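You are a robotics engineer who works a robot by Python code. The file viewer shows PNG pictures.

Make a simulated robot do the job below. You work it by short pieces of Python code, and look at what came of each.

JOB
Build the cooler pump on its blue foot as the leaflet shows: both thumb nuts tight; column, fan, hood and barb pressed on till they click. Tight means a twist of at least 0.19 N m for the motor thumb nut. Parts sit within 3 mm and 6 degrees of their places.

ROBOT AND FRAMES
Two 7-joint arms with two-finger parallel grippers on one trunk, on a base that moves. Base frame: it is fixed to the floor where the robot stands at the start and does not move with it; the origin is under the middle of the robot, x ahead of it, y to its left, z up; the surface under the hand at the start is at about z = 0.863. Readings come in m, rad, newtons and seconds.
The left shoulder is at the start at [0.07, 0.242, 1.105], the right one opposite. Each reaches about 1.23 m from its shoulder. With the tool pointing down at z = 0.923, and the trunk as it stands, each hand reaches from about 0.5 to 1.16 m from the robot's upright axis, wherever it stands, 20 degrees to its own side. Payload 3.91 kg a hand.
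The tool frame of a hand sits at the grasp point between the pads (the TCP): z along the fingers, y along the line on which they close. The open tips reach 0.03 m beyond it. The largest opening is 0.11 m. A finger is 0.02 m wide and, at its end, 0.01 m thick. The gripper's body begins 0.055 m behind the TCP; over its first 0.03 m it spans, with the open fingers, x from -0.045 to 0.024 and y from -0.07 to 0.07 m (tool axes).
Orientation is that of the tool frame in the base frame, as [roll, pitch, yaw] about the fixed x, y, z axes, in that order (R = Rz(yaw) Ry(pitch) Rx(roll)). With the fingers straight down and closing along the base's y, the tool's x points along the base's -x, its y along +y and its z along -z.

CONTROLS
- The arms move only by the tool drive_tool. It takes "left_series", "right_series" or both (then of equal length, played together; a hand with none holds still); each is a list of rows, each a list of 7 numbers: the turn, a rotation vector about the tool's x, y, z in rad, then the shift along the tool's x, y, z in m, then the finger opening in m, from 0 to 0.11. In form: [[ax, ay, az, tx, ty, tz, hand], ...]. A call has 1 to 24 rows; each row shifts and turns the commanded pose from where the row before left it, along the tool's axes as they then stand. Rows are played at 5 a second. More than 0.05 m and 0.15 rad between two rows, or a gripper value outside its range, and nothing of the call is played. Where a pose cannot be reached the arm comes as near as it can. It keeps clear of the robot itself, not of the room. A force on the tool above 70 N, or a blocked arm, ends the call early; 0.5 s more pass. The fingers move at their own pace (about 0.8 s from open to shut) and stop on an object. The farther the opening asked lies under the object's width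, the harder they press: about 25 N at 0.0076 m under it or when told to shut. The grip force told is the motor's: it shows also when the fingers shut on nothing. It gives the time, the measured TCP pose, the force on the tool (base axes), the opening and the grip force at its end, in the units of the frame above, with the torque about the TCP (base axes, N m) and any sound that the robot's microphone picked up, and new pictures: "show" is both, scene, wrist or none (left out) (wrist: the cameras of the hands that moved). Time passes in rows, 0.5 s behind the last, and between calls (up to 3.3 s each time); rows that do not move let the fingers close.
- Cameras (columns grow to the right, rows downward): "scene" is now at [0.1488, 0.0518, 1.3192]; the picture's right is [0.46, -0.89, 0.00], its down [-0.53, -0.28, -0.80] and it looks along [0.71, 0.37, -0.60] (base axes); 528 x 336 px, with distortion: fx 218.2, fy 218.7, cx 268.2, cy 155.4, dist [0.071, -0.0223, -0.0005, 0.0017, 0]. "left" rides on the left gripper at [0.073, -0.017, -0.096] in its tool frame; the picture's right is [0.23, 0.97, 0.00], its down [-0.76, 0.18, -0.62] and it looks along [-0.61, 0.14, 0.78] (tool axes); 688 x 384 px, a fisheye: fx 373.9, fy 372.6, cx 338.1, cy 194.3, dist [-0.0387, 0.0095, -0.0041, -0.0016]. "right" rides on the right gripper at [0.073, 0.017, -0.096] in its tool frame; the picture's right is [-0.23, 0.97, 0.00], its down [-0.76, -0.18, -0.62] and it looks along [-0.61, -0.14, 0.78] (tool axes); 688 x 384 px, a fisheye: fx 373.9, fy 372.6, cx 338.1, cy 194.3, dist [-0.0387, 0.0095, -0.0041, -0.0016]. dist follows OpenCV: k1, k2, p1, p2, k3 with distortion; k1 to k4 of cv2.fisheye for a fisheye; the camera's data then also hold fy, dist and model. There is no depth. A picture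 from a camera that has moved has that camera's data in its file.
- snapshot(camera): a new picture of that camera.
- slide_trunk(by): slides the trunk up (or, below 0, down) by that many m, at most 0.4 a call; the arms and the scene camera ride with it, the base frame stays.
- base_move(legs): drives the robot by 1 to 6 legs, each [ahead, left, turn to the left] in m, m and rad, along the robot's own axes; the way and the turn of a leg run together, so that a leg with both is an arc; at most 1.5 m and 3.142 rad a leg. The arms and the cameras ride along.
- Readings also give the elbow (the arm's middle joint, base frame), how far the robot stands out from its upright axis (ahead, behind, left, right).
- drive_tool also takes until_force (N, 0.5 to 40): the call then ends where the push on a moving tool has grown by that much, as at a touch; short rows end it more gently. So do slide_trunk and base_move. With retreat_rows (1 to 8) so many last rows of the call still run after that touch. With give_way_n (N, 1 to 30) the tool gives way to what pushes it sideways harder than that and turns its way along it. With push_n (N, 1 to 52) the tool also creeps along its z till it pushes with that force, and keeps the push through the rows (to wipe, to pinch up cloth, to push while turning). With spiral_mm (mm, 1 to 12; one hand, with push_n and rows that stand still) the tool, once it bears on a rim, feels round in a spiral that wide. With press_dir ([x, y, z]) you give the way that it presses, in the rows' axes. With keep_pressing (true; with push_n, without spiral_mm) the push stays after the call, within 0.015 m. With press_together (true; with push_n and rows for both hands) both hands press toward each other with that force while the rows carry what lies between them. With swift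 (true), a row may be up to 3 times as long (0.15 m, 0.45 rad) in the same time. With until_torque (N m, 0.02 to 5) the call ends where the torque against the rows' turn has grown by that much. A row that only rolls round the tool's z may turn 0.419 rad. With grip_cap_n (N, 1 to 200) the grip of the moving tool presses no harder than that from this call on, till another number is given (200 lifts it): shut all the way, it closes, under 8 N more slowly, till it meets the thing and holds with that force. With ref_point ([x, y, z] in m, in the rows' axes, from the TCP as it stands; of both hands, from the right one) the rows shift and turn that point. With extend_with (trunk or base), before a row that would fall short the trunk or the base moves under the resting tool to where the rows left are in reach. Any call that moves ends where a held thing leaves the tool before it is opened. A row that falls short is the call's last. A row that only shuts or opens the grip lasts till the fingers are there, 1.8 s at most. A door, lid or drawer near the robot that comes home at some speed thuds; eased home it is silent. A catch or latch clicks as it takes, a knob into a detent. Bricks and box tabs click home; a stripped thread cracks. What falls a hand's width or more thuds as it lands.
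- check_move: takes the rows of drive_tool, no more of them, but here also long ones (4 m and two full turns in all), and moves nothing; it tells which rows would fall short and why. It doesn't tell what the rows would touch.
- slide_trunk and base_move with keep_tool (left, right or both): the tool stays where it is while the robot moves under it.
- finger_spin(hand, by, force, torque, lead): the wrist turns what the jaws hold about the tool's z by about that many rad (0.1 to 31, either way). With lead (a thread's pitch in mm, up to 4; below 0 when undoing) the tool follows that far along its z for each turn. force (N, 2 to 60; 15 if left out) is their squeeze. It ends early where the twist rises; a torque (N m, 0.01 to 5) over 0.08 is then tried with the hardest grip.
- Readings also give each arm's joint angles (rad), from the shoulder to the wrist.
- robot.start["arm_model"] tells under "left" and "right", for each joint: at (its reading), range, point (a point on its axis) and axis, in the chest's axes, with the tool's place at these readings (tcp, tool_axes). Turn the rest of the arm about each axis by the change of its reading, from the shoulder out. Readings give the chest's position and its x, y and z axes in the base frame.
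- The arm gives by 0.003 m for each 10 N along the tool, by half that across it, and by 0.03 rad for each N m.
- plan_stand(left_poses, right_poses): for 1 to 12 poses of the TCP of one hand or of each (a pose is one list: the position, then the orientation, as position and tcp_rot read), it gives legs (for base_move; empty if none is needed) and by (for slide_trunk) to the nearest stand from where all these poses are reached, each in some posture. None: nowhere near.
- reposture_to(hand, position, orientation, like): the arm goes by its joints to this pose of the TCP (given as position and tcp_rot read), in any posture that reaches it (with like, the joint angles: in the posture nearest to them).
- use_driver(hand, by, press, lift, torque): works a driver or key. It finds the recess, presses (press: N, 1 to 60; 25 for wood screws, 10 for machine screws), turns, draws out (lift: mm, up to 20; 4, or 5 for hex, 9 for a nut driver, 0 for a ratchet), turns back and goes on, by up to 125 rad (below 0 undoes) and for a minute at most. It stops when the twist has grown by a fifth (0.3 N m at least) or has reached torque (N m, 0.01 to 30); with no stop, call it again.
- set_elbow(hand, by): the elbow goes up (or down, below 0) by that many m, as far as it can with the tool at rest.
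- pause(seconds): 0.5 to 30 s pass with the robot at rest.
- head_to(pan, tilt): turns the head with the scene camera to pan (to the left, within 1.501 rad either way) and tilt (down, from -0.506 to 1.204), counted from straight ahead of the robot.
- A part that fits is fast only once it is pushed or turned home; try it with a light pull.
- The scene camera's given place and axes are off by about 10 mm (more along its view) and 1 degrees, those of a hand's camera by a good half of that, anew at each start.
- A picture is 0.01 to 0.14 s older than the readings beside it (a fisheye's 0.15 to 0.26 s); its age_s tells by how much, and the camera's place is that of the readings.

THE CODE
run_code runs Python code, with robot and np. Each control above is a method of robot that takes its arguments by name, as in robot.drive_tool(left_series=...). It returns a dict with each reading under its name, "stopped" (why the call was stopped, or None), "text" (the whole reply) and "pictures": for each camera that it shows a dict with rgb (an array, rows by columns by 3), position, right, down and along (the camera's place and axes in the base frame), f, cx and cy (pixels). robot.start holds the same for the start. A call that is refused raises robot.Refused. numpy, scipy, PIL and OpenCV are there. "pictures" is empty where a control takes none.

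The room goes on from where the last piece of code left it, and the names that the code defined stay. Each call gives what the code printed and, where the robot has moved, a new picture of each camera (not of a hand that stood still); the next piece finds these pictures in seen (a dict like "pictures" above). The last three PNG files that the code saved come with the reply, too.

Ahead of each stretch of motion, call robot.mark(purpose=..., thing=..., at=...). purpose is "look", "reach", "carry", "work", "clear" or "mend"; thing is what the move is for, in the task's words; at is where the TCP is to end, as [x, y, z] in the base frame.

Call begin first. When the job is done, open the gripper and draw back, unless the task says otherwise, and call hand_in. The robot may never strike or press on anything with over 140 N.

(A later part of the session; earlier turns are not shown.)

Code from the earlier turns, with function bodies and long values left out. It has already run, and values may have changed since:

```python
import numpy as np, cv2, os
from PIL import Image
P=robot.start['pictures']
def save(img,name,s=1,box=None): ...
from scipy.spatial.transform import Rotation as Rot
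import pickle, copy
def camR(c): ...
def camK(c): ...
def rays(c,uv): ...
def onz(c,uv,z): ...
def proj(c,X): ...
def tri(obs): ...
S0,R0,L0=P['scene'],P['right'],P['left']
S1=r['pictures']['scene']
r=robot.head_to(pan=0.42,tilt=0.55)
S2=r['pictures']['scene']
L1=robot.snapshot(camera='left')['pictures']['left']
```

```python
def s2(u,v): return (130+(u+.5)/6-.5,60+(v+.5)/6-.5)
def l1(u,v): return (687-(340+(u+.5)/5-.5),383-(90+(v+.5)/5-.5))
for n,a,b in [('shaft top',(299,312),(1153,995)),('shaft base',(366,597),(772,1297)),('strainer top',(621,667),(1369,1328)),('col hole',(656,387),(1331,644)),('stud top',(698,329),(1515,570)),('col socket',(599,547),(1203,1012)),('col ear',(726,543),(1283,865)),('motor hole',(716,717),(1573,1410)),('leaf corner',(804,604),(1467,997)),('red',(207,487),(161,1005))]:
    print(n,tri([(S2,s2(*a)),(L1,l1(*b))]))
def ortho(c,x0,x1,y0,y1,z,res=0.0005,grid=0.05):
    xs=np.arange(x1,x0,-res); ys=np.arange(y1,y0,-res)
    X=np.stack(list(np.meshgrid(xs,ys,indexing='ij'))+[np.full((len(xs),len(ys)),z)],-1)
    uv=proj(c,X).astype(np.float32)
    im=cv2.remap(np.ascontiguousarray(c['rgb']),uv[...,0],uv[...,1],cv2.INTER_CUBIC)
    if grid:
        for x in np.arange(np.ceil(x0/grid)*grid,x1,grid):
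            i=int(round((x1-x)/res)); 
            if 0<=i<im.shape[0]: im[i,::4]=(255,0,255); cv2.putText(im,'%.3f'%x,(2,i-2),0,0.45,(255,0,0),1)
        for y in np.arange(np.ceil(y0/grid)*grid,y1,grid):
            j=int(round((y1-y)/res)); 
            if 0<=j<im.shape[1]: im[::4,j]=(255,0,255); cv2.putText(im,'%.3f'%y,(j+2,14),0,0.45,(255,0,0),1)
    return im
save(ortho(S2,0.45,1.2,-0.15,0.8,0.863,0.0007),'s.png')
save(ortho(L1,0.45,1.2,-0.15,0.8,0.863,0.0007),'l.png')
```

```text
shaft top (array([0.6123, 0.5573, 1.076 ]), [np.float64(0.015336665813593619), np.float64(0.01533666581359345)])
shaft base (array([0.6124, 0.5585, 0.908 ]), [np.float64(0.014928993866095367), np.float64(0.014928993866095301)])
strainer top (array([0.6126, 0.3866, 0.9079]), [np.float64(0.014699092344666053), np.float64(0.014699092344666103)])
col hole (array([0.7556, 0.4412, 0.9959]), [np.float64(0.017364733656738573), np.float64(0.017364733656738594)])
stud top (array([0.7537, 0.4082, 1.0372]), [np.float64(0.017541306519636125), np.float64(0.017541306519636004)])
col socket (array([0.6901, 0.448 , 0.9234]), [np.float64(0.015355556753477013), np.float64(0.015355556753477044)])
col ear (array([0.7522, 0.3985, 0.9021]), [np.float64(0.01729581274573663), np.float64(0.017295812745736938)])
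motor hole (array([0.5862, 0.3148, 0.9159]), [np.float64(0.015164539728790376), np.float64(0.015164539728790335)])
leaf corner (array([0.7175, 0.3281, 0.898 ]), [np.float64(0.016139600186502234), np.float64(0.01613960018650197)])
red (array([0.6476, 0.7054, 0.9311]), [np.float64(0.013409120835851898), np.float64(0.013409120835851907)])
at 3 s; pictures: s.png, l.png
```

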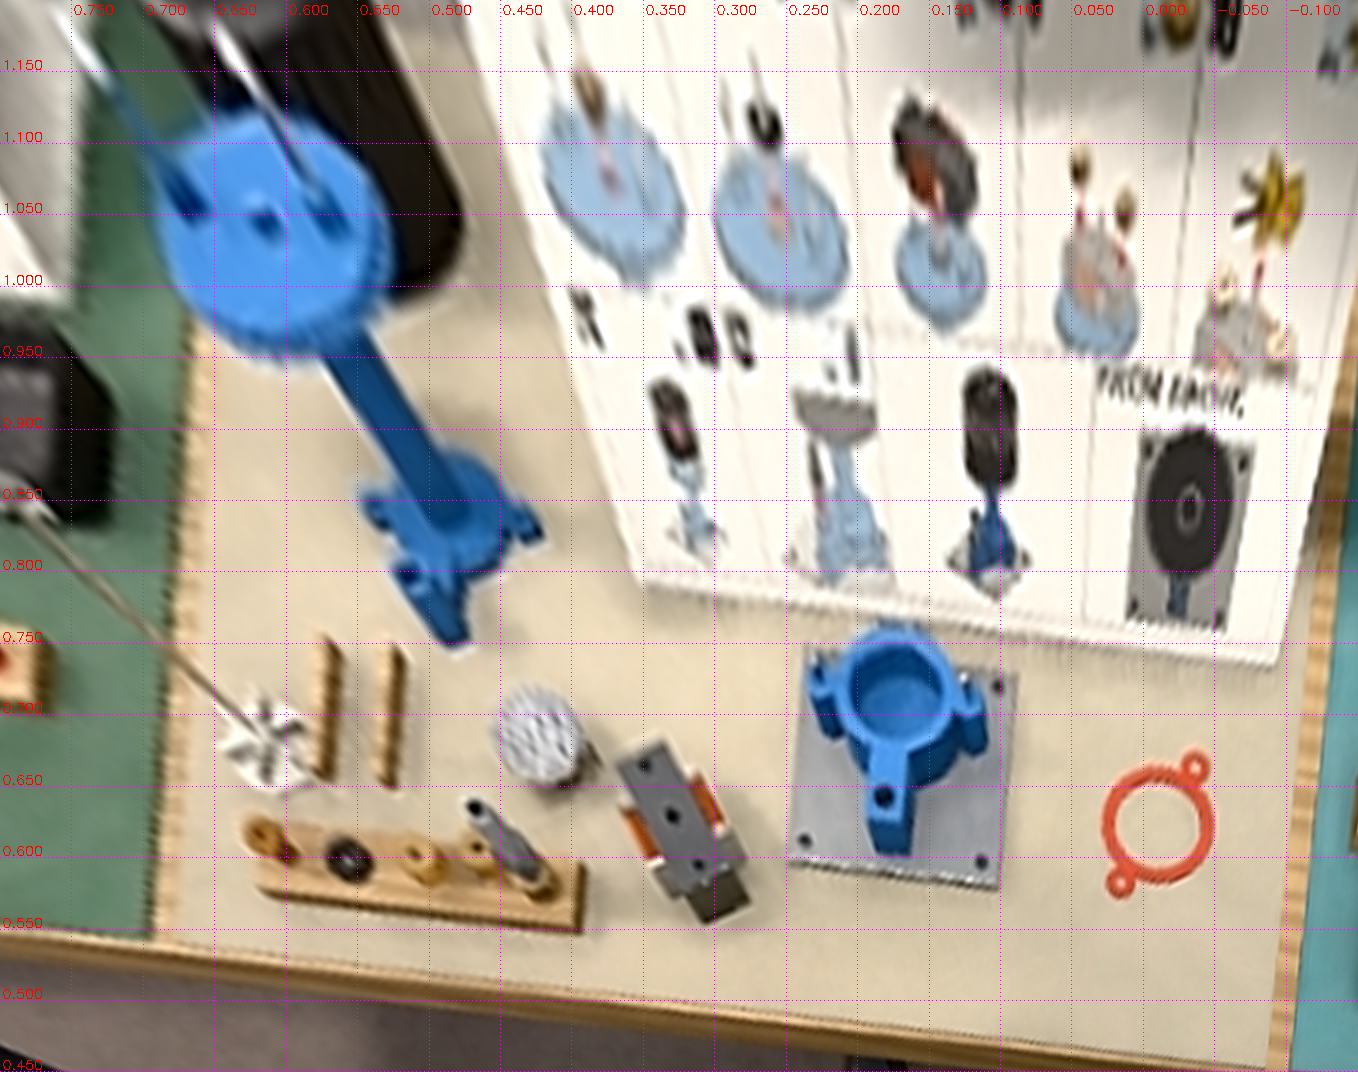

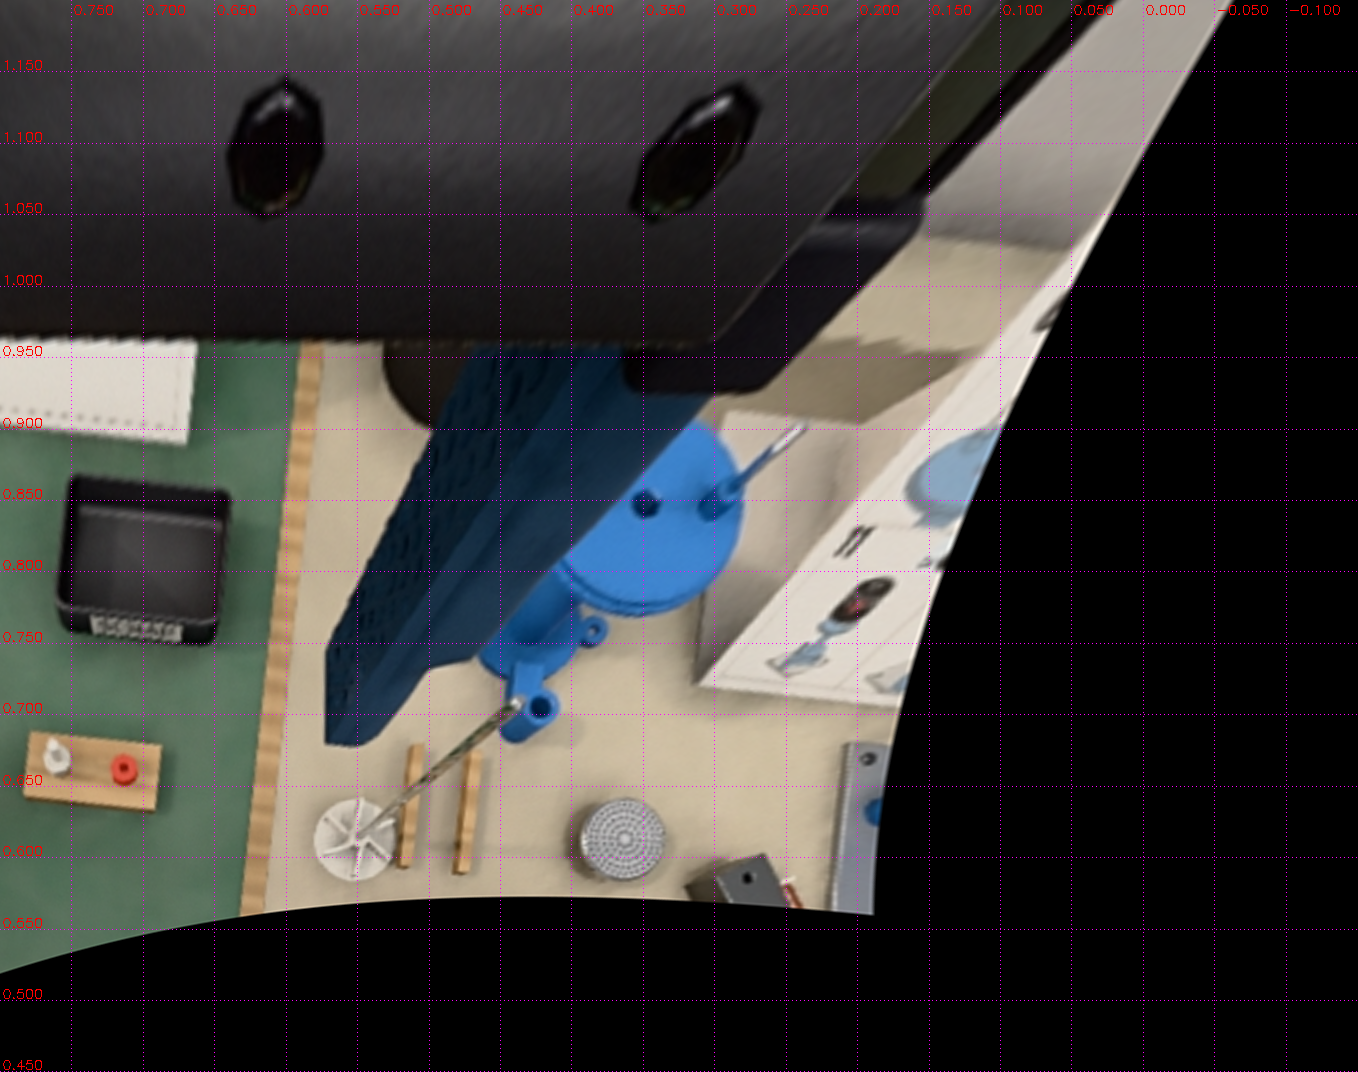

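```python
def RR(rpy): return Rot.from_euler('xyz',rpy).as_matrix()
def pose(r,h): return np.array(r[h+'_position'],float),RR(r[h+'_tcp_rot'])
for h,c in (('left',L0),('right',R0)):
    p,R=pose(robot.start,h)
    print(h,R.T@(c['position']-p)); print(R.T@camR(c))
p,R=pose(r,'left'); print(R.T@(L1['position']-p)); print(R.T@camR(L1))
def draw(c,polys,s=2.5,box=None,flip=False,gamma=1.0,ticks=True):
    im=np.asarray(c['rgb']); 
    if gamma!=1: im=(255*(im/255.)**gamma).astype(np.uint8)
    if box is None: box=(0,0,im.shape[1],im.shape[0])
    im=Image.fromarray(im).crop(box); im=np.array(im.resize((int(im.width*s),int(im.height*s)),Image.BICUBIC))
    cols=[(255,0,0),(0,255,0),(255,0,255),(255,255,0),(0,255,255),(255,128,0)]
    for i,X in enumerate(polys):
        uv=proj(c,np.asarray(X,float).reshape(-1,3)); uv=(uv-np.array(box[:2])+.5)*s-.5
        if len(uv)==1: cv2.drawMarker(im,tuple(int(round(a)) for a in uv[0]),cols[i%6],cv2.MARKER_CROSS,12,1)
        else: cv2.polylines(im,[np.round(uv*8).astype(np.int32)],False,cols[i%6],1,cv2.LINE_AA,3)
    if ticks:
        st=50 if s<3.5 else (20 if s<7 else 10)
        for u in range(-(-box[0]//st)*st,box[2],st):
            x=int((u-box[0]+.5)*s); cv2.line(im,(x,0),(x,8),(255,0,0),1); cv2.putText(im,str(u),(x-12,22),0,0.4,(255,0,0),1)
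        for v in range(-(-box[1]//st)*st,box[3],st):
            y=int((v-box[1]+.5)*s); cv2.line(im,(0,y),(8,y),(255,0,0),1); cv2.putText(im,str(v),(10,y+4),0,0.4,(255,0,0),1)
    return im
for h,c in (('left',L0),('right',R0)):
    p,R=pose(robot.start,h)
    polys=[p+np.array([[-.01,y,-.055],[-.01,y,.03],[.01,y,.03],[.01,y,-.055]])@R.T for y in(-.055,.055)]+[p,p+np.array([[.024,y,-.055] for y in np.linspace(-.07,.07,20)])@R.T]
    save(draw(c,polys,gamma=0.6),h[0]+'.png')
```

```text
left [ 0.0726 -0.0167 -0.0944]
[[ 0.2284 -0.7623 -0.6056]
 [ 0.9736  0.1791  0.1417]
 [ 0.0004 -0.622   0.783 ]]
right [ 0.075   0.0163 -0.0956]
[[-0.2263 -0.7618 -0.607 ]
 [ 0.974  -0.1762 -0.1421]
 [ 0.0013 -0.6234  0.7819]]
[ 0.0723 -0.0174 -0.0959]
[[ 0.2282 -0.7623 -0.6057]
 [ 0.9736  0.1788  0.1419]
 [ 0.0002 -0.6221  0.783 ]]
at 3 s; pictures: l.png, r.png
```

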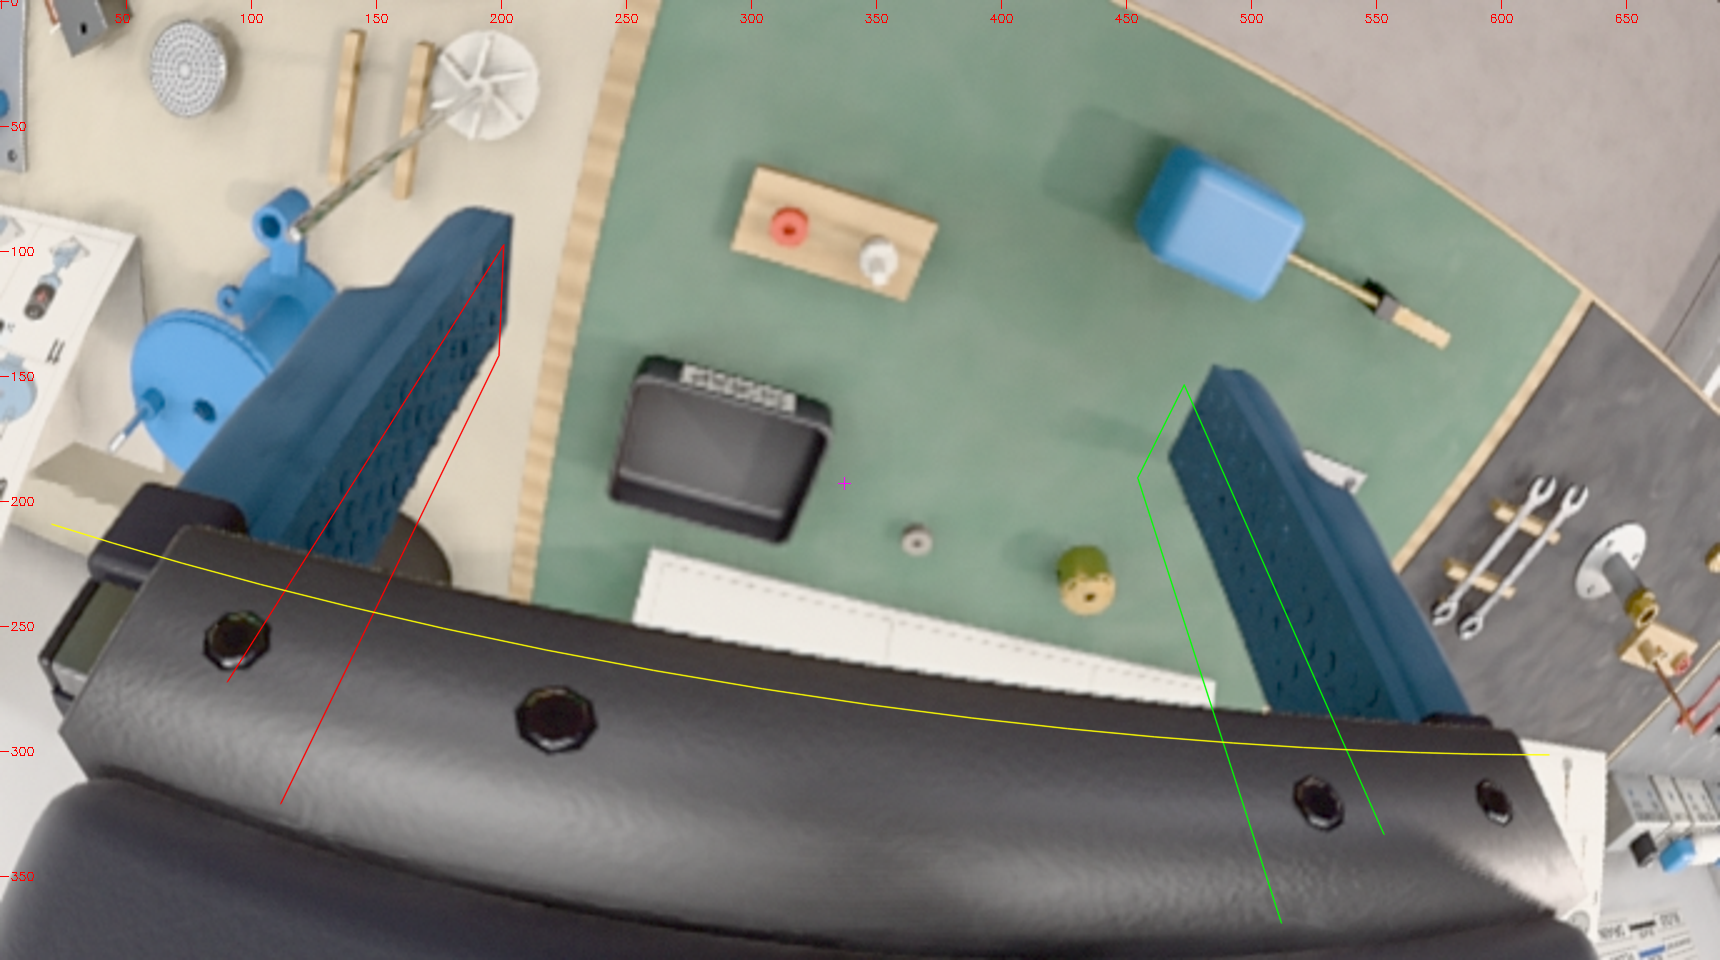

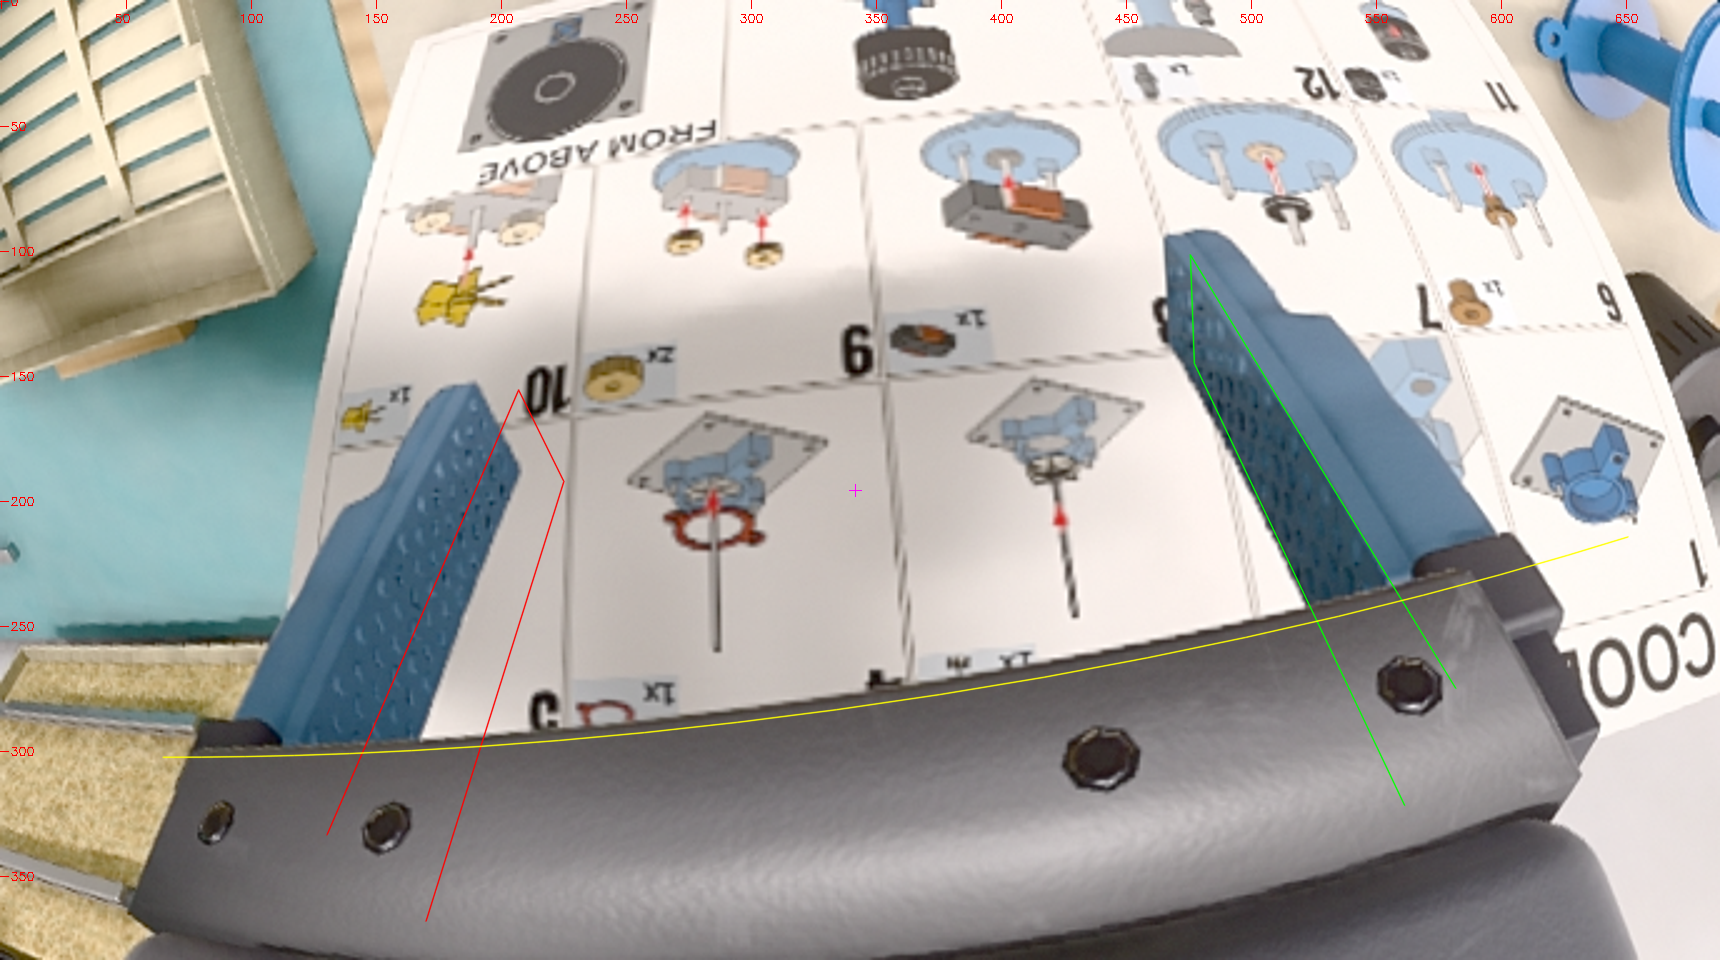

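```python
from scipy.interpolate import PchipInterpolator
from scipy.optimize import least_squares
def ori(phi=0,th=0):
    # hand leans by th (deg) toward azimuth phi (deg), camera on the upper side; th=0,phi=0: straight down, camera toward the robot
    f,t=np.radians([phi,th]); z=-np.array([np.sin(t)*np.cos(f),np.sin(t)*np.sin(f),np.cos(t)]); x=np.array([-np.cos(t)*np.cos(f),-np.cos(t)*np.sin(f),np.sin(t)])
    return np.stack([x,np.cross(z,x),z],1)
CMD={h:[(pose(robot.start,h)[0]+pose(r,h)[0])/2,pose(r,h)[1],0.11] for h in('left','right')}
LOG=[]; last=r
def path(h,wps,n=None,v=0.036,w=0.11):
    p0,R0_,g0=CMD[h]
    ps=[p0];Rs=[R0_];gs=[g0]
    for p,R,g in wps:
        ps.append(ps[-1] if p is None else np.array(p,float)); Rs.append(Rs[-1] if R is None else R); gs.append(gs[-1] if g is None else g)
    dw=[Rot.from_matrix(Rs[i].T@Rs[i+1]).as_rotvec() for i in range(len(wps))]
    d=[max(np.linalg.norm(ps[i+1]-ps[i])/v,np.linalg.norm(dw[i])/w,1e-3) for i in range(len(wps))]
    s=np.r_[0,np.cumsum(d)]
    if n is None: n=int(max(2,np.ceil(s[-1]+0.7)))
    tt=(np.arange(n)+.5); sp=np.minimum(1,np.minimum(tt,n-tt)/2.5); u=np.cumsum(sp)/sp.sum()*s[-1]
    pi=PchipInterpolator(s,np.array(ps)) if len(ps)>2 else (lambda x: ps[0]+(ps[1]-ps[0])*x/s[-1])
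    out=[]
    for x in u:
        x=min(x,s[-1]); i=min(np.searchsorted(s,x,side='right')-1,len(wps)-1); f=(x-s[i])/d[i]
        out.append((np.array(pi(x)),Rs[i]@Rot.from_rotvec(dw[i]*f).as_matrix(),gs[i]+(gs[i+1]-gs[i])*f))
    return out
def rows(h,poses):
    p,R,g=CMD[h]; o=[]
    for p2,R2,g2 in poses:
        o.append([float(a) for a in np.r_[Rot.from_matrix(R.T@R2).as_rotvec(),R.T@(p2-p),np.clip(g2,0,0.11)]]); p,R=p2,R2
    return o
def report(r,hs):
    for h in hs:
        p,R=pose(r,h)
        print(h,'p',p,'dp(mm)',np.round((p-CMD[h][0])*1e3,1),'dR(mrad)',np.round(Rot.from_matrix(R@CMD[h][1].T).as_rotvec()*1e3),'F',r[h+'_ft_force'],'T',r[h+'_torque'],'w',r[h+'_width'],'g',r[h+'_grip_force'])
    known=set(robot.start.keys())
    ex={k:v for k,v in r.items() if k not in known}
    if ex or r['stopped']: print('   stopped:',r['stopped'],ex)
def play(poses,**kw):
    global last
    a={h+'_series':rows(h,ps) for h,ps in poses.items()}
    r=robot.drive_tool(**a,**kw); last=r
    for h,ps in poses.items():
        CMD[h]=list(ps[-1])
    report(r,poses.keys())
    if r['stopped'] or any(k in kw for k in('push_n','give_way_n')):
        for h in poses: CMD[h][0],CMD[h][1]=pose(r,h)
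    LOG.append((copy.deepcopy(CMD),{k:v for k,v in r.items() if k!='pictures'}))
    return r
def go(left=None,right=None,n=None,hold=0,v=0.036,w=0.11,**kw):
    W={h:x for h,x in(('left',left),('right',right)) if x is not None}
    if n is None: n=max(len(path(h,x,None,v,w)) for h,x in W.items())
    ps={h:path(h,x,n,v,w) for h,x in W.items()}
    for h in ps: ps[h]+= [ps[h][-1]]*hold
    return play(ps,**kw)
PIC={}
def snap(h,name):
    rr=robot.snapshot(camera=h); c=rr['pictures'][h]; c['hand']=h; c['name']=name
    if h!='scene': c['cmd']=copy.deepcopy(CMD[h]); c['meas']=pose(last,h); c['w']=last[h+'_width']
    PIC[name]=c; return c
c=snap('left','L1'); print(c['position'],L0['position'],L1['position'])
c=snap('right','R1'); print(c['position'],R0['position'])
print(robot.snapshot(camera='left')['text'])
wl=[([0.52,0.52,1.16],ori(0,0),0.11)]
wr=[([0.62,-0.05,1.11],ori(-45,20),0.11),([0.56,-0.08,1.02],ori(-80,70),0.11)]
print(len(path('right',wr)))
print(robot.check_move(right_series=rows('right',path('right',wr)))['text'])
seq=wr+[([0.56,-0.05,0.89],ori(-80,50),.1),([0.56,-0.05,1.0],ori(-80,50),.1),([0.59,0.13,1.12],ori(-143,50),.1),([0.59,0.13,0.92],ori(-143,50),.1)]
print(robot.check_move(right_series=rows('right',[(np.array(a),b,c) for a,b,c in seq]))['text'])
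```

```text
[0.4832 0.7    1.2899] [0.483  0.7    1.2903] [0.4832 0.7    1.2899]
[0.6641 0.07   1.2215] [0.6641 0.0701 1.2218]
taken
19
every row is in reach
every row is in reach
at 3 s; pictures: scene
```

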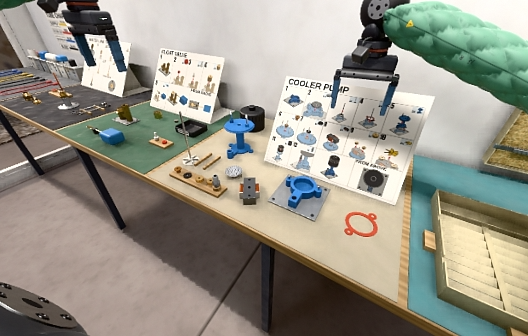

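```python
robot.mark(purpose='reach',thing='strainer',at=[0.615,0.37,0.9])
r=go(left=[([0.52,0.52,1.16],ori(0,0),0.11)],right=[([0.56,0.0,1.11],ori(-30,8),0.11)])
c=snap('left','L2'); d=snap('right','R2')
save(draw(c,[]),'l.png'); save(draw(d,[]),'r.png')
print(c['position'],d['position'])
```

```text
left p [0.5176 0.5185 1.1621] dp(mm) [-2.4 -1.5  2.1] dR(mrad) [ 1.  1. -2.] F [-0.6, -0.2, -0.2] T [0.03, 0.0, -0.04] w 0.1098 g 0.0
right p [ 0.5567 -0.0028  1.1092] dp(mm) [-3.3 -2.8 -0.8] dR(mrad) [ 0. -3. -2.] F [0.0, 0.6, -0.1] T [0.02, 0.01, 0.0] w 0.11 g 0.0
   stopped: None {"left joints allow a turn about the tool's z of": [3.665, -2.793], "right joints allow a turn about the tool's z of": [4.887, -1.92]}
[0.4448 0.5021 1.2583] [0.5136 0.0412 1.2155]
at 6 s; pictures: scene, right, left, l.png, r.png
```

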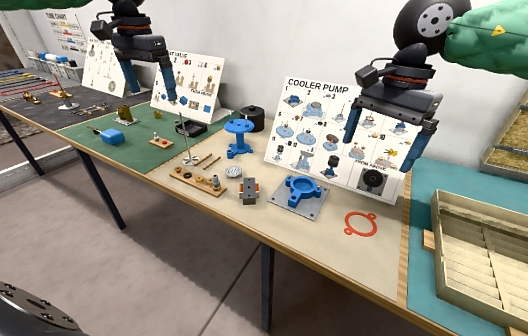

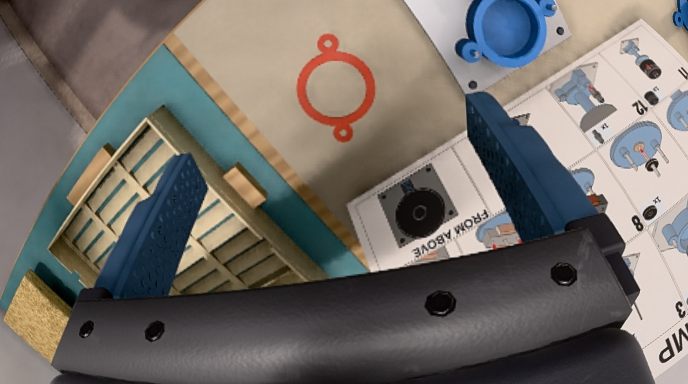

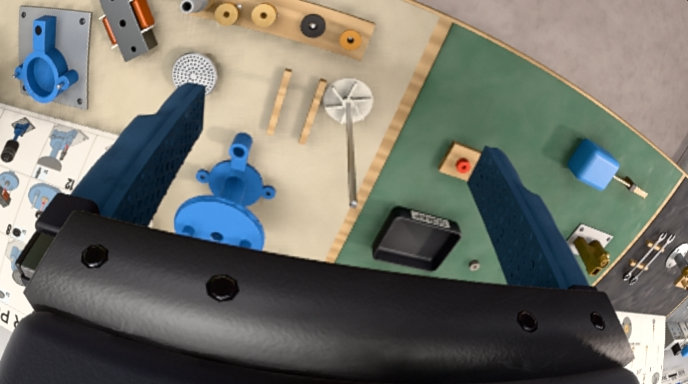

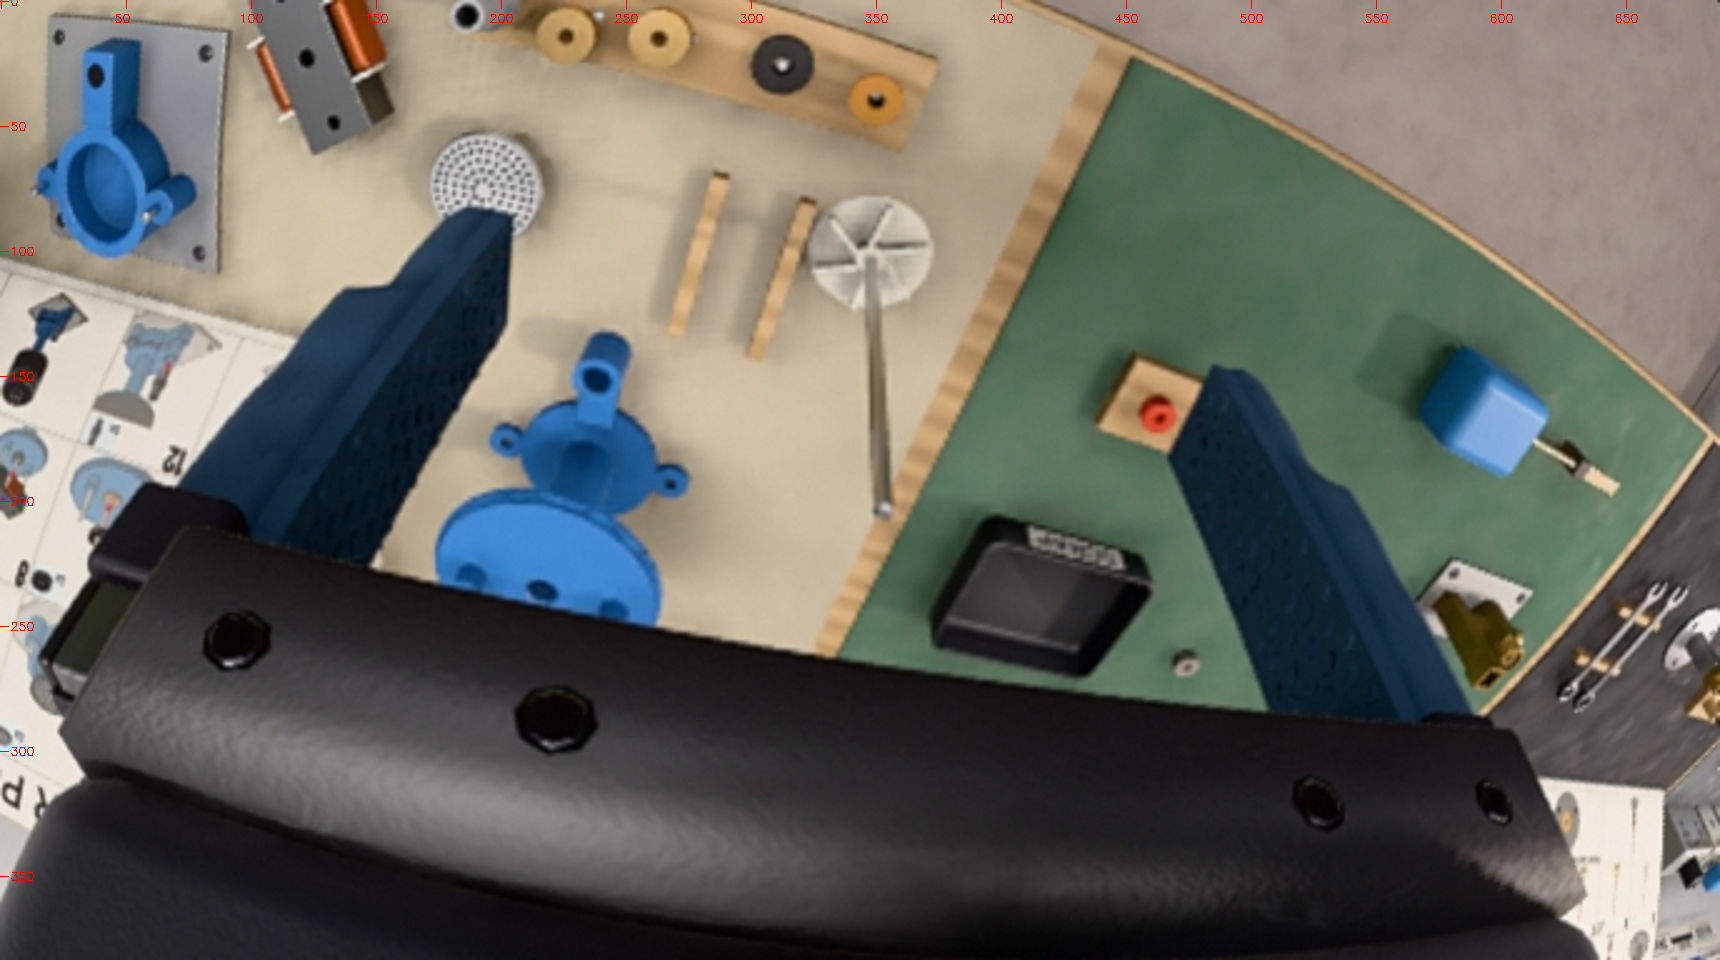

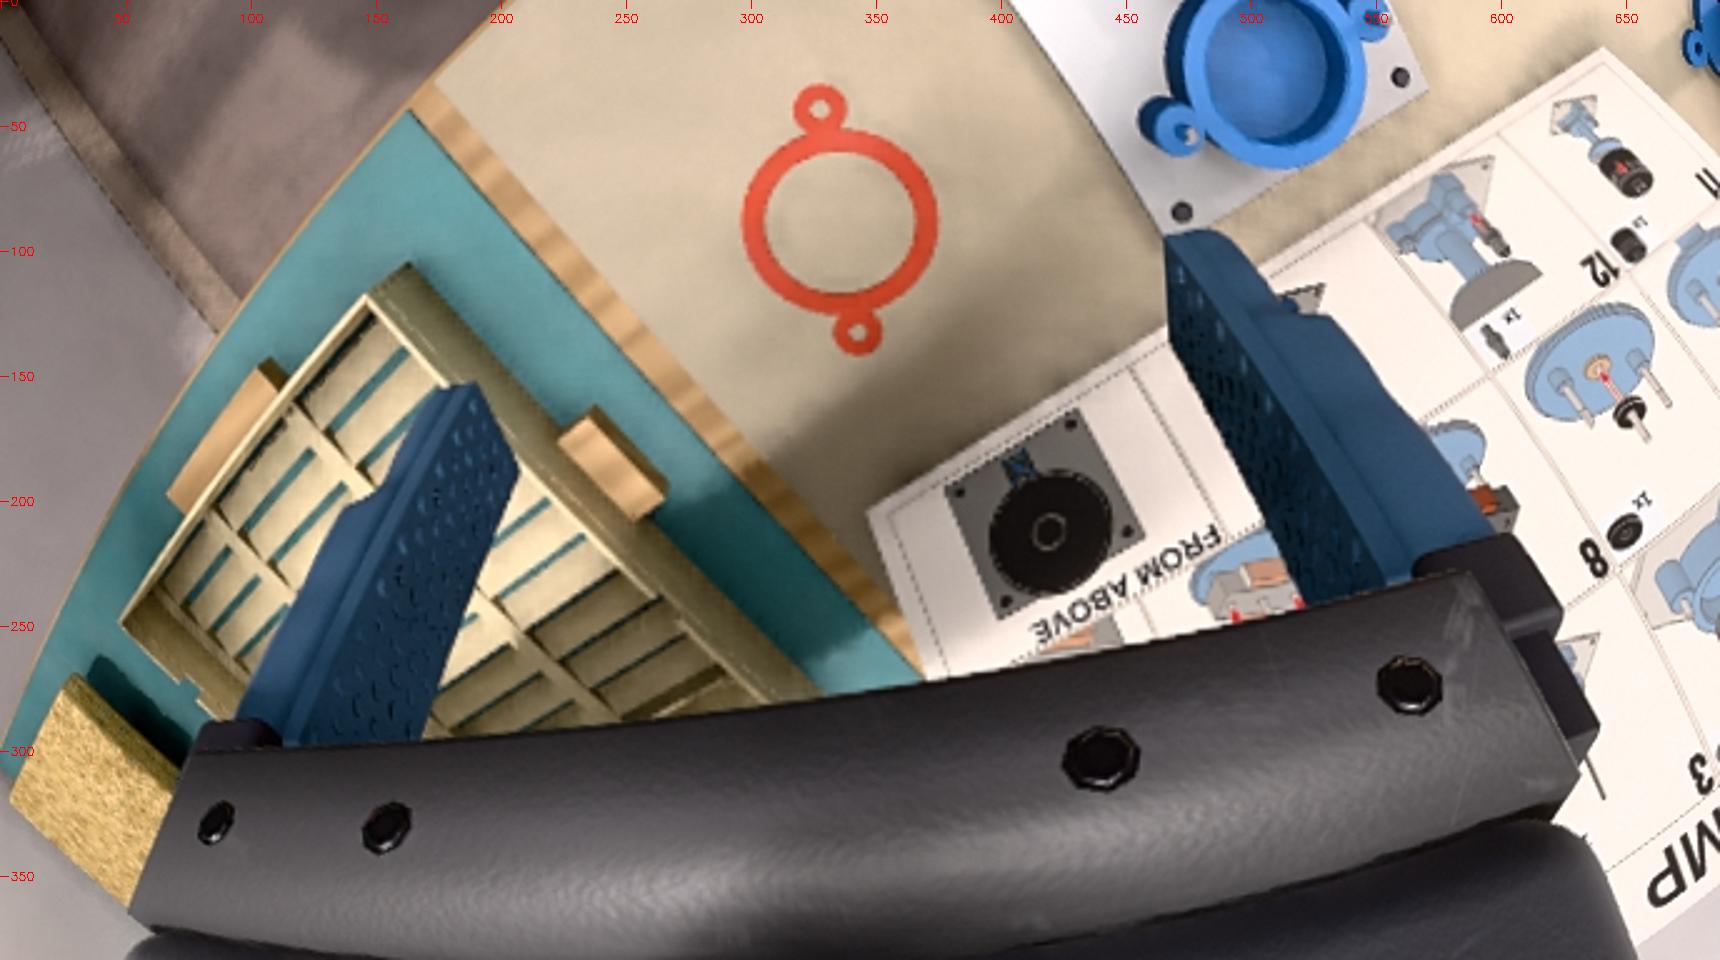

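```python
for nm,c_ in (('S2',S2),): c_['hand']='scene'; PIC[nm]=c_
RTC={'left':np.array([[0.2283,-0.7623,-0.6056],[0.9736,0.1789,0.1418],[0.0,-0.622,0.783]]),'right':np.array([[-0.2283,-0.7623,-0.6056],[0.9736,-0.1789,-0.1418],[0.0,-0.622,0.783]])}
for h in RTC: u,s_,vt=np.linalg.svd(RTC[h]); RTC[h]=u@vt
TTC={'left':np.array([0.073,-0.017,-0.096]),'right':np.array([0.073,0.017,-0.096])}
def tcp(c):
    R=camR(c)@RTC[c['hand']].T; return c['position']-R@TTC[c['hand']],R
HE={'left':np.zeros(6),'right':np.zeros(6),'scene':np.zeros(6)}
def cal(c,he=None):
    if isinstance(c,str): c=PIC[c]
    he=(he or HE)[c['hand']]; R=camR(c); d=dict(c)
    Rt=R if c['hand']=='scene' else R@RTC[c['hand']].T
    d['position']=c['position']+Rt@he[:3]; R2=R@Rot.from_rotvec(he[3:]).as_matrix()
    d['right'],d['down'],d['along']=R2.T; return d
def q(u,v,s=2.5,o=(0,0)): return (o[0]+(u+.5)/s-.5,o[1]+(v+.5)/s-.5)
OBS={}
def ob(pic,**k):
    for n,uv in k.items(): OBS.setdefault(n,{})[pic]=np.array(uv,float)
ob('L1',shaft_top=l1(1153,995),str_c=l1(1369,1328),col_hole=l1(1331,644),col_sock=l1(1203,1012),col_earR=l1(1283,865),mot_far=l1(1573,1410),leafL=l1(1467,997),red=l1(161,1005),pl_FL=l1(1715,1157),studR=l1(1515,570))
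ob('L2',shaft_top=q(883,510),str_c=q(483,190),col_hole=q(541,590),col_sock=q(596,378),col_earR=q(505,441),mot_far=q(333,123),red=q(1160,418),pl_FL=q(199,253),pl_NL=q(205,53),pl_NR=q(59,37),pl_FR=q(60,219),mot_c=q(307,58),foot_out=q(96,76),pinR=q(35,189),pinL=q(146,218),barb=q(466,16),nut1=q(566,37),nut2=q(659,39),sling=q(782,65),bush=q(876,101))
ob('S2',shaft_top=s2(299,312),str_c=s2(621,667),col_hole=s2(656,387),col_sock=s2(599,547),col_earR=s2(726,543),mot_far=s2(716,717),leafL=s2(804,604),red=s2(207,487),studR=s2(698,329),pl_NL=s2(860,833),pl_NR=s2(1093,932),pl_FR=s2(1173,777),mot_c=s2(716,764),foot_out=s2(984,825),barb=s2(511,694),nut1=s2(483,722),nut2=s2(417,712),bush=s2(286,651),gas_N=s2(1311,1029),gas_F=s2(1455,938),leafR=s2(1588,872))
ob('R2',gas_N=q(820,110),gas_F=q(857,332),pl_FR=q(1182,212),pl_FL=q(1400,77),leafL=q(1602,47),leafR=q(866,510),col_earR=q(1697,48),pinR=q(1192,136))
ob('R1',leafR=q(413,41),col_earR=q(1554,39))
FING=[('L1',q(512,216),1,-1),('L1',q(507,322),-1,-1),('L1',q(1214,366),1,1),('L1',q(1168,456),-1,1),
      ('R1',q(476,383),1,-1),('R1',q(520,468),-1,-1),('R1',q(1165,236),1,1),('R1',q(1169,340),-1,1)]
PT={}
def ba(verbose=True):
    names=[n for n in OBS if len(OBS[n])>1]
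    x0=np.r_[HE['left'],HE['right'],HE['scene'],np.concatenate([tri([(cal(p),uv) for p,uv in OBS[n].items()])[0] for n in names])]
    def f(x,lab=None):
        he={'left':x[:6],'right':x[6:12],'scene':x[12:18]}; C={p:cal(p,he) for p in PIC}; res=[]
        for i,n in enumerate(names):
            for p,uv in OBS[n].items():
                e=proj(C[p],x[18+3*i:21+3*i])-uv; res.append(e/0.5)
                if lab is not None: lab.append((n,p,np.round(e,1)))
        for p,uv,sx,sy in FING:
            t,R=tcp(PIC[p]); e=proj(C[p],t+R@np.array([sx*.01,sy*PIC[p]['w']/2,0.03]))-uv; res.append(e/1.5)
            if lab is not None: lab.append(('fing',p,np.round(e,1)))
        sg=np.array([.005]*3+[.012]*3)
        res+= [x[:6]/sg,x[6:12]/sg,x[12:18]/sg/3]
        return np.concatenate(res)
    s=least_squares(f,x0,loss='soft_l1',f_scale=2,x_scale=0.001); x=s.x
    HE.update(left=x[:6],right=x[6:12],scene=x[12:18])
    for i,n in enumerate(names): PT[n]=x[18+3*i:21+3*i]
    lab=[]; f(x,lab)
    if verbose:
        print(HE); print(s.cost)
        for n in names+['fing']: print(n,PT.get(n),[(p,list(map(float,e))) for a,p,e in lab if a==n])
ba()
for p in('L1','L2','R1','R2'): print(p,tcp(PIC[p])[0],PIC[p]['cmd'][0],PIC[p]['meas'][0],Rot.from_matrix(tcp(PIC[p])[1]@PIC[p]['cmd'][1].T).as_rotvec())
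```

```text
{'left': array([-0.0085, -0.0003,  0.0033,  0.0125, -0.0052, -0.0073]), 'right': array([-0.0021,  0.0035,  0.0036, -0.0119,  0.007 , -0.0041]), 'scene': array([ 0.0012,  0.0102, -0.0098, -0.0409,  0.0113, -0.0082])}
17.35898660371094
shaft_top [0.6174 0.5492 1.0456] [('L1', [0.1, -0.0]), ('L2', [-0.2, 0.0]), ('S2', [-0.4, -0.1])]
str_c [0.6143 0.3688 0.8754] [('L1', [-0.1, 0.2]), ('L2', [0.2, -0.3]), ('S2', [0.2, -0.2])]
col_hole [0.7657 0.4292 0.9627] [('L1', [-0.1, -0.0]), ('L2', [0.0, 0.1]), ('S2', [0.0, 0.1])]
col_sock [0.6965 0.4338 0.8871] [('L1', [0.2, -0.4]), ('L2', [-0.2, 0.3]), ('S2', [0.1, -0.2])]
col_earR [0.7611 0.3822 0.8645] [('L1', [-0.3, 0.1]), ('L2', [0.2, -0.3]), ('S2', [0.0, 0.2]), ('R2', [0.2, -0.3]), ('R1', [-0.2, 0.4])]
mot_far [0.5857 0.2951 0.887 ] [('L1', [-0.2, 0.2]), ('L2', [0.2, -0.1]), ('S2', [0.0, 0.1])]
leafL [0.7244 0.3095 0.864 ] [('L1', [0.0, 0.2]), ('S2', [0.2, -0.1]), ('R2', [-0.1, -0.1])]
red [0.6591 0.7083 0.8775] [('L1', [0.0, -0.1]), ('L2', [-0.1, 0.2]), ('S2', [-0.2, 0.2])]
pl_FL [0.673  0.1918 0.8671] [('L1', [-0.1, 0.2]), ('L2', [0.1, -0.4]), ('R2', [0.1, 0.1])]
studR [0.7631 0.3968 1.0079] [('L1', [-0.0, 0.0]), ('S2', [-0.1, 0.1])]
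pl_NL [0.5596 0.204  0.8687] [('L2', [0.0, -0.0]), ('S2', [0.1, -0.1])]
pl_NR [0.5481 0.0881 0.8688] [('L2', [0.1, -0.1]), ('S2', [0.1, -0.1])]
pl_FR [0.6604 0.0767 0.8699] [('L2', [0.1, -0.0]), ('S2', [-0.0, -0.2]), ('R2', [-0.0, 0.0])]
mot_c [0.5556 0.2793 0.8867] [('L2', [-0.0, 0.0]), ('S2', [-0.0, 0.0])]
foot_out [0.564  0.1457 0.8945] [('L2', [0.0, -0.0]), ('S2', [0.0, -0.0])]
pinR [0.6263 0.093  0.9028] [('L2', [0.0, 0.4]), ('R2', [-0.1, -0.2])]
barb [0.5242 0.3713 0.9221] [('L2', [-0.0, 0.0]), ('S2', [-0.1, 0.1])]
nut1 [0.5367 0.4019 0.8844] [('L2', [0.0, -0.0]), ('S2', [0.1, -0.0])]
nut2 [0.5328 0.4399 0.8809] [('L2', [0.0, -0.0]), ('S2', [0.2, -0.1])]
bush [0.5402 0.5307 0.8855] [('L2', [0.0, -0.0]), ('S2', [0.1, -0.0])]
gas_N [ 0.5419 -0.0043  0.8624] [('S2', [-0.2, -0.0]), ('R2', [-0.1, 0.1])]
gas_F [ 0.6183 -0.0556  0.8621] [('S2', [-0.2, 0.0]), ('R2', [-0.0, 0.1])]
leafR [ 0.6839 -0.1093  0.8635] [('S2', [0.2, 0.3]), ('R2', [0.3, 0.1]), ('R1', [-0.1, -0.2])]
fing None [('L1', [0.8, -2.5]), ('L1', [-0.2, 1.9]), ('L1', [0.1, -1.0]), ('L1', [-1.0, 2.1]), ('R1', [-0.3, -2.9]), ('R1', [1.2, 0.5]), ('R1', [-0.5, -0.6]), ('R1', [0.1, 3.0])]
L1 [0.5561 0.7169 1.1938] [0.5555 0.717  1.1949] [0.5554 0.7173 1.1939] [-0.     -0.0001 -0.    ]
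L2 [0.5179 0.5189 1.1623] [0.52 0.52 1.16] [0.5176 0.5185 1.1621] [-0.0015 -0.0004 -0.0014]
R1 [0.7372 0.0526 1.1256] [0.739  0.0534 1.126 ] [0.739  0.0534 1.1259] [-0.0029 -0.0025  0.002 ]
R2 [ 0.5568 -0.003   1.1105] [ 0.56 -0.    1.11] [ 0.5567 -0.0028  1.1092] [-0.0001 -0.0057  0.0004]
at 6 s; pictures: none, as the robot has not moved
```

```python
print(last['text'])
def report(r,hs):
    for h in hs:
        p,R=pose(r,h)
        print(h,'p',p,'dp(mm)',np.round((p-CMD[h][0])*1e3,1),'dR(mrad)',np.round(Rot.from_matrix(R@CMD[h][1].T).as_rotvec()*1e3),'F',r[h+'_ft_force'],'T',r[h+'_torque'],'w',r[h+'_width'],'g',r[h+'_grip_force'],'elb',r[h+'_elbow'])
    known=set(robot.start.keys())
    ex={k:v for k,v in r.items() if k not in known and 'joints allow' not in k}
    if ex or r['stopped']: print('   stopped:',r['stopped'],ex)
r=go(left=[([0.56,0.39,1.06],ori(0,0),0.09)],right=[([0.57,-0.08,1.02],ori(-80,70),0.11)])
c=snap('left','L3'); d=snap('right','R3')
save(draw(cal(c),[PT[n] for n in PT]),'l.png'); save(draw(cal(d),[PT[n] for n in PT]),'r.png')
print(last['text'])
```

```text
time_s: 5.8
left_position: [0.5176, 0.5185, 1.1621]
left_tcp_rot: [3.141, -0.001, 3.14]
left_ft_force: [-0.6, -0.2, -0.2]
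left_torque: [0.03, 0.0, -0.04]
left_width: 0.1098
left_grip_force: 0.0
left_joint angles: [0.208, 1.965, 0.084, 2.119, 2.054, -1.611, 0.534]
left_elbow: [0.0637, 0.7434, 1.3195]
right_position: [0.5567, -0.0028, 1.1092]
right_tcp_rot: [3.14, -0.137, 2.616]
right_ft_force: [0.0, 0.6, -0.1]
right_torque: [0.02, 0.01, 0.0]
right_width: 0.11
right_grip_force: 0.0
right_joint angles: [1.803, 0.586, -1.41, 2.101, -1.141, 1.644, -1.051]
right_elbow: [0.5284, -0.511, 1.2187]
left joints allow a turn about the tool's z of: [3.665, -2.793]
right joints allow a turn about the tool's z of: [4.887, -1.92]
trunk travel left (down, up): [-0.55, 0.39]
robot x, y, heading: [-0.0011, -0.002, 0.004]
stands out: [0.646, 0.27, 0.842, 0.59]
chest position: [0.0076, 0.0041, 1.1038]
chest axes: [[1.0, -0.0001, -0.0069], [0.0, 1.0, -0.0028], [0.0069, 0.0028, 1.0]]
head pan, tilt: [0.422, 0.552]
left p [0.5585 0.3916 1.0618] dp(mm) [-1.5  1.6  1.8] dR(mrad) [-5.  3. -3.] F [-0.7, 0.3, 0.2] T [-0.03, -0.02, -0.01] w 0.0908 g 0.1 elb [0.1758, 0.6901, 1.3916]
right p [ 0.57   -0.0823  1.0202] dp(mm) [ 0.  -2.3  0.2] dR(mrad) [ 1. -1.  1.] F [0.7, -0.1, 0.7] T [0.0, -0.02, -0.03] w 0.11 g 0.1 elb [0.3552, -0.692, 1.0185]
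time_s: 9.7
left_position: [0.5585, 0.3916, 1.0618]
left_tcp_rot: [-3.137, -0.003, 3.139]
left_ft_force: [-0.7, 0.3, 0.2]
left_torque: [-0.03, -0.02, -0.01]
left_width: 0.0908
left_grip_force: 0.1
left_joint angles: [-0.23, 2.143, 0.305, 2.232, 2.04, -1.258, 0.742]
left_elbow: [0.1758, 0.6901, 1.3916]
right_position: [0.57, -0.0823, 1.0202]
right_tcp_rot: [3.139, -1.223, 1.749]
right_ft_force: [0.7, -0.1, 0.7]
right_torque: [0.0, -0.02, -0.03]
right_width: 0.11
right_grip_force: 0.1
right_joint angles: [1.25, 1.051, -1.23, 2.236, -0.796, 0.763, -0.935]
right_elbow: [0.3552, -0.692, 1.0185]
left joints allow a turn about the tool's z of: [3.84, -2.443]
right joints allow a turn about the tool's z of: [5.061, -2.269]
trunk travel left (down, up): [-0.55, 0.39]
robot x, y, heading: [-0.0011, -0.002, 0.004]
stands out: [0.672, 0.27, 0.792, 0.78]
chest position: [0.0079, 0.0023, 1.1035]
chest axes: [[1.0, -0.0001, -0.0069], [0.0001, 1.0, -0.0006], [0.0069, 0.0006, 1.0]]
head pan, tilt: [0.422, 0.552]
at 10 s; pictures: scene, right, left, l.png, r.png
```

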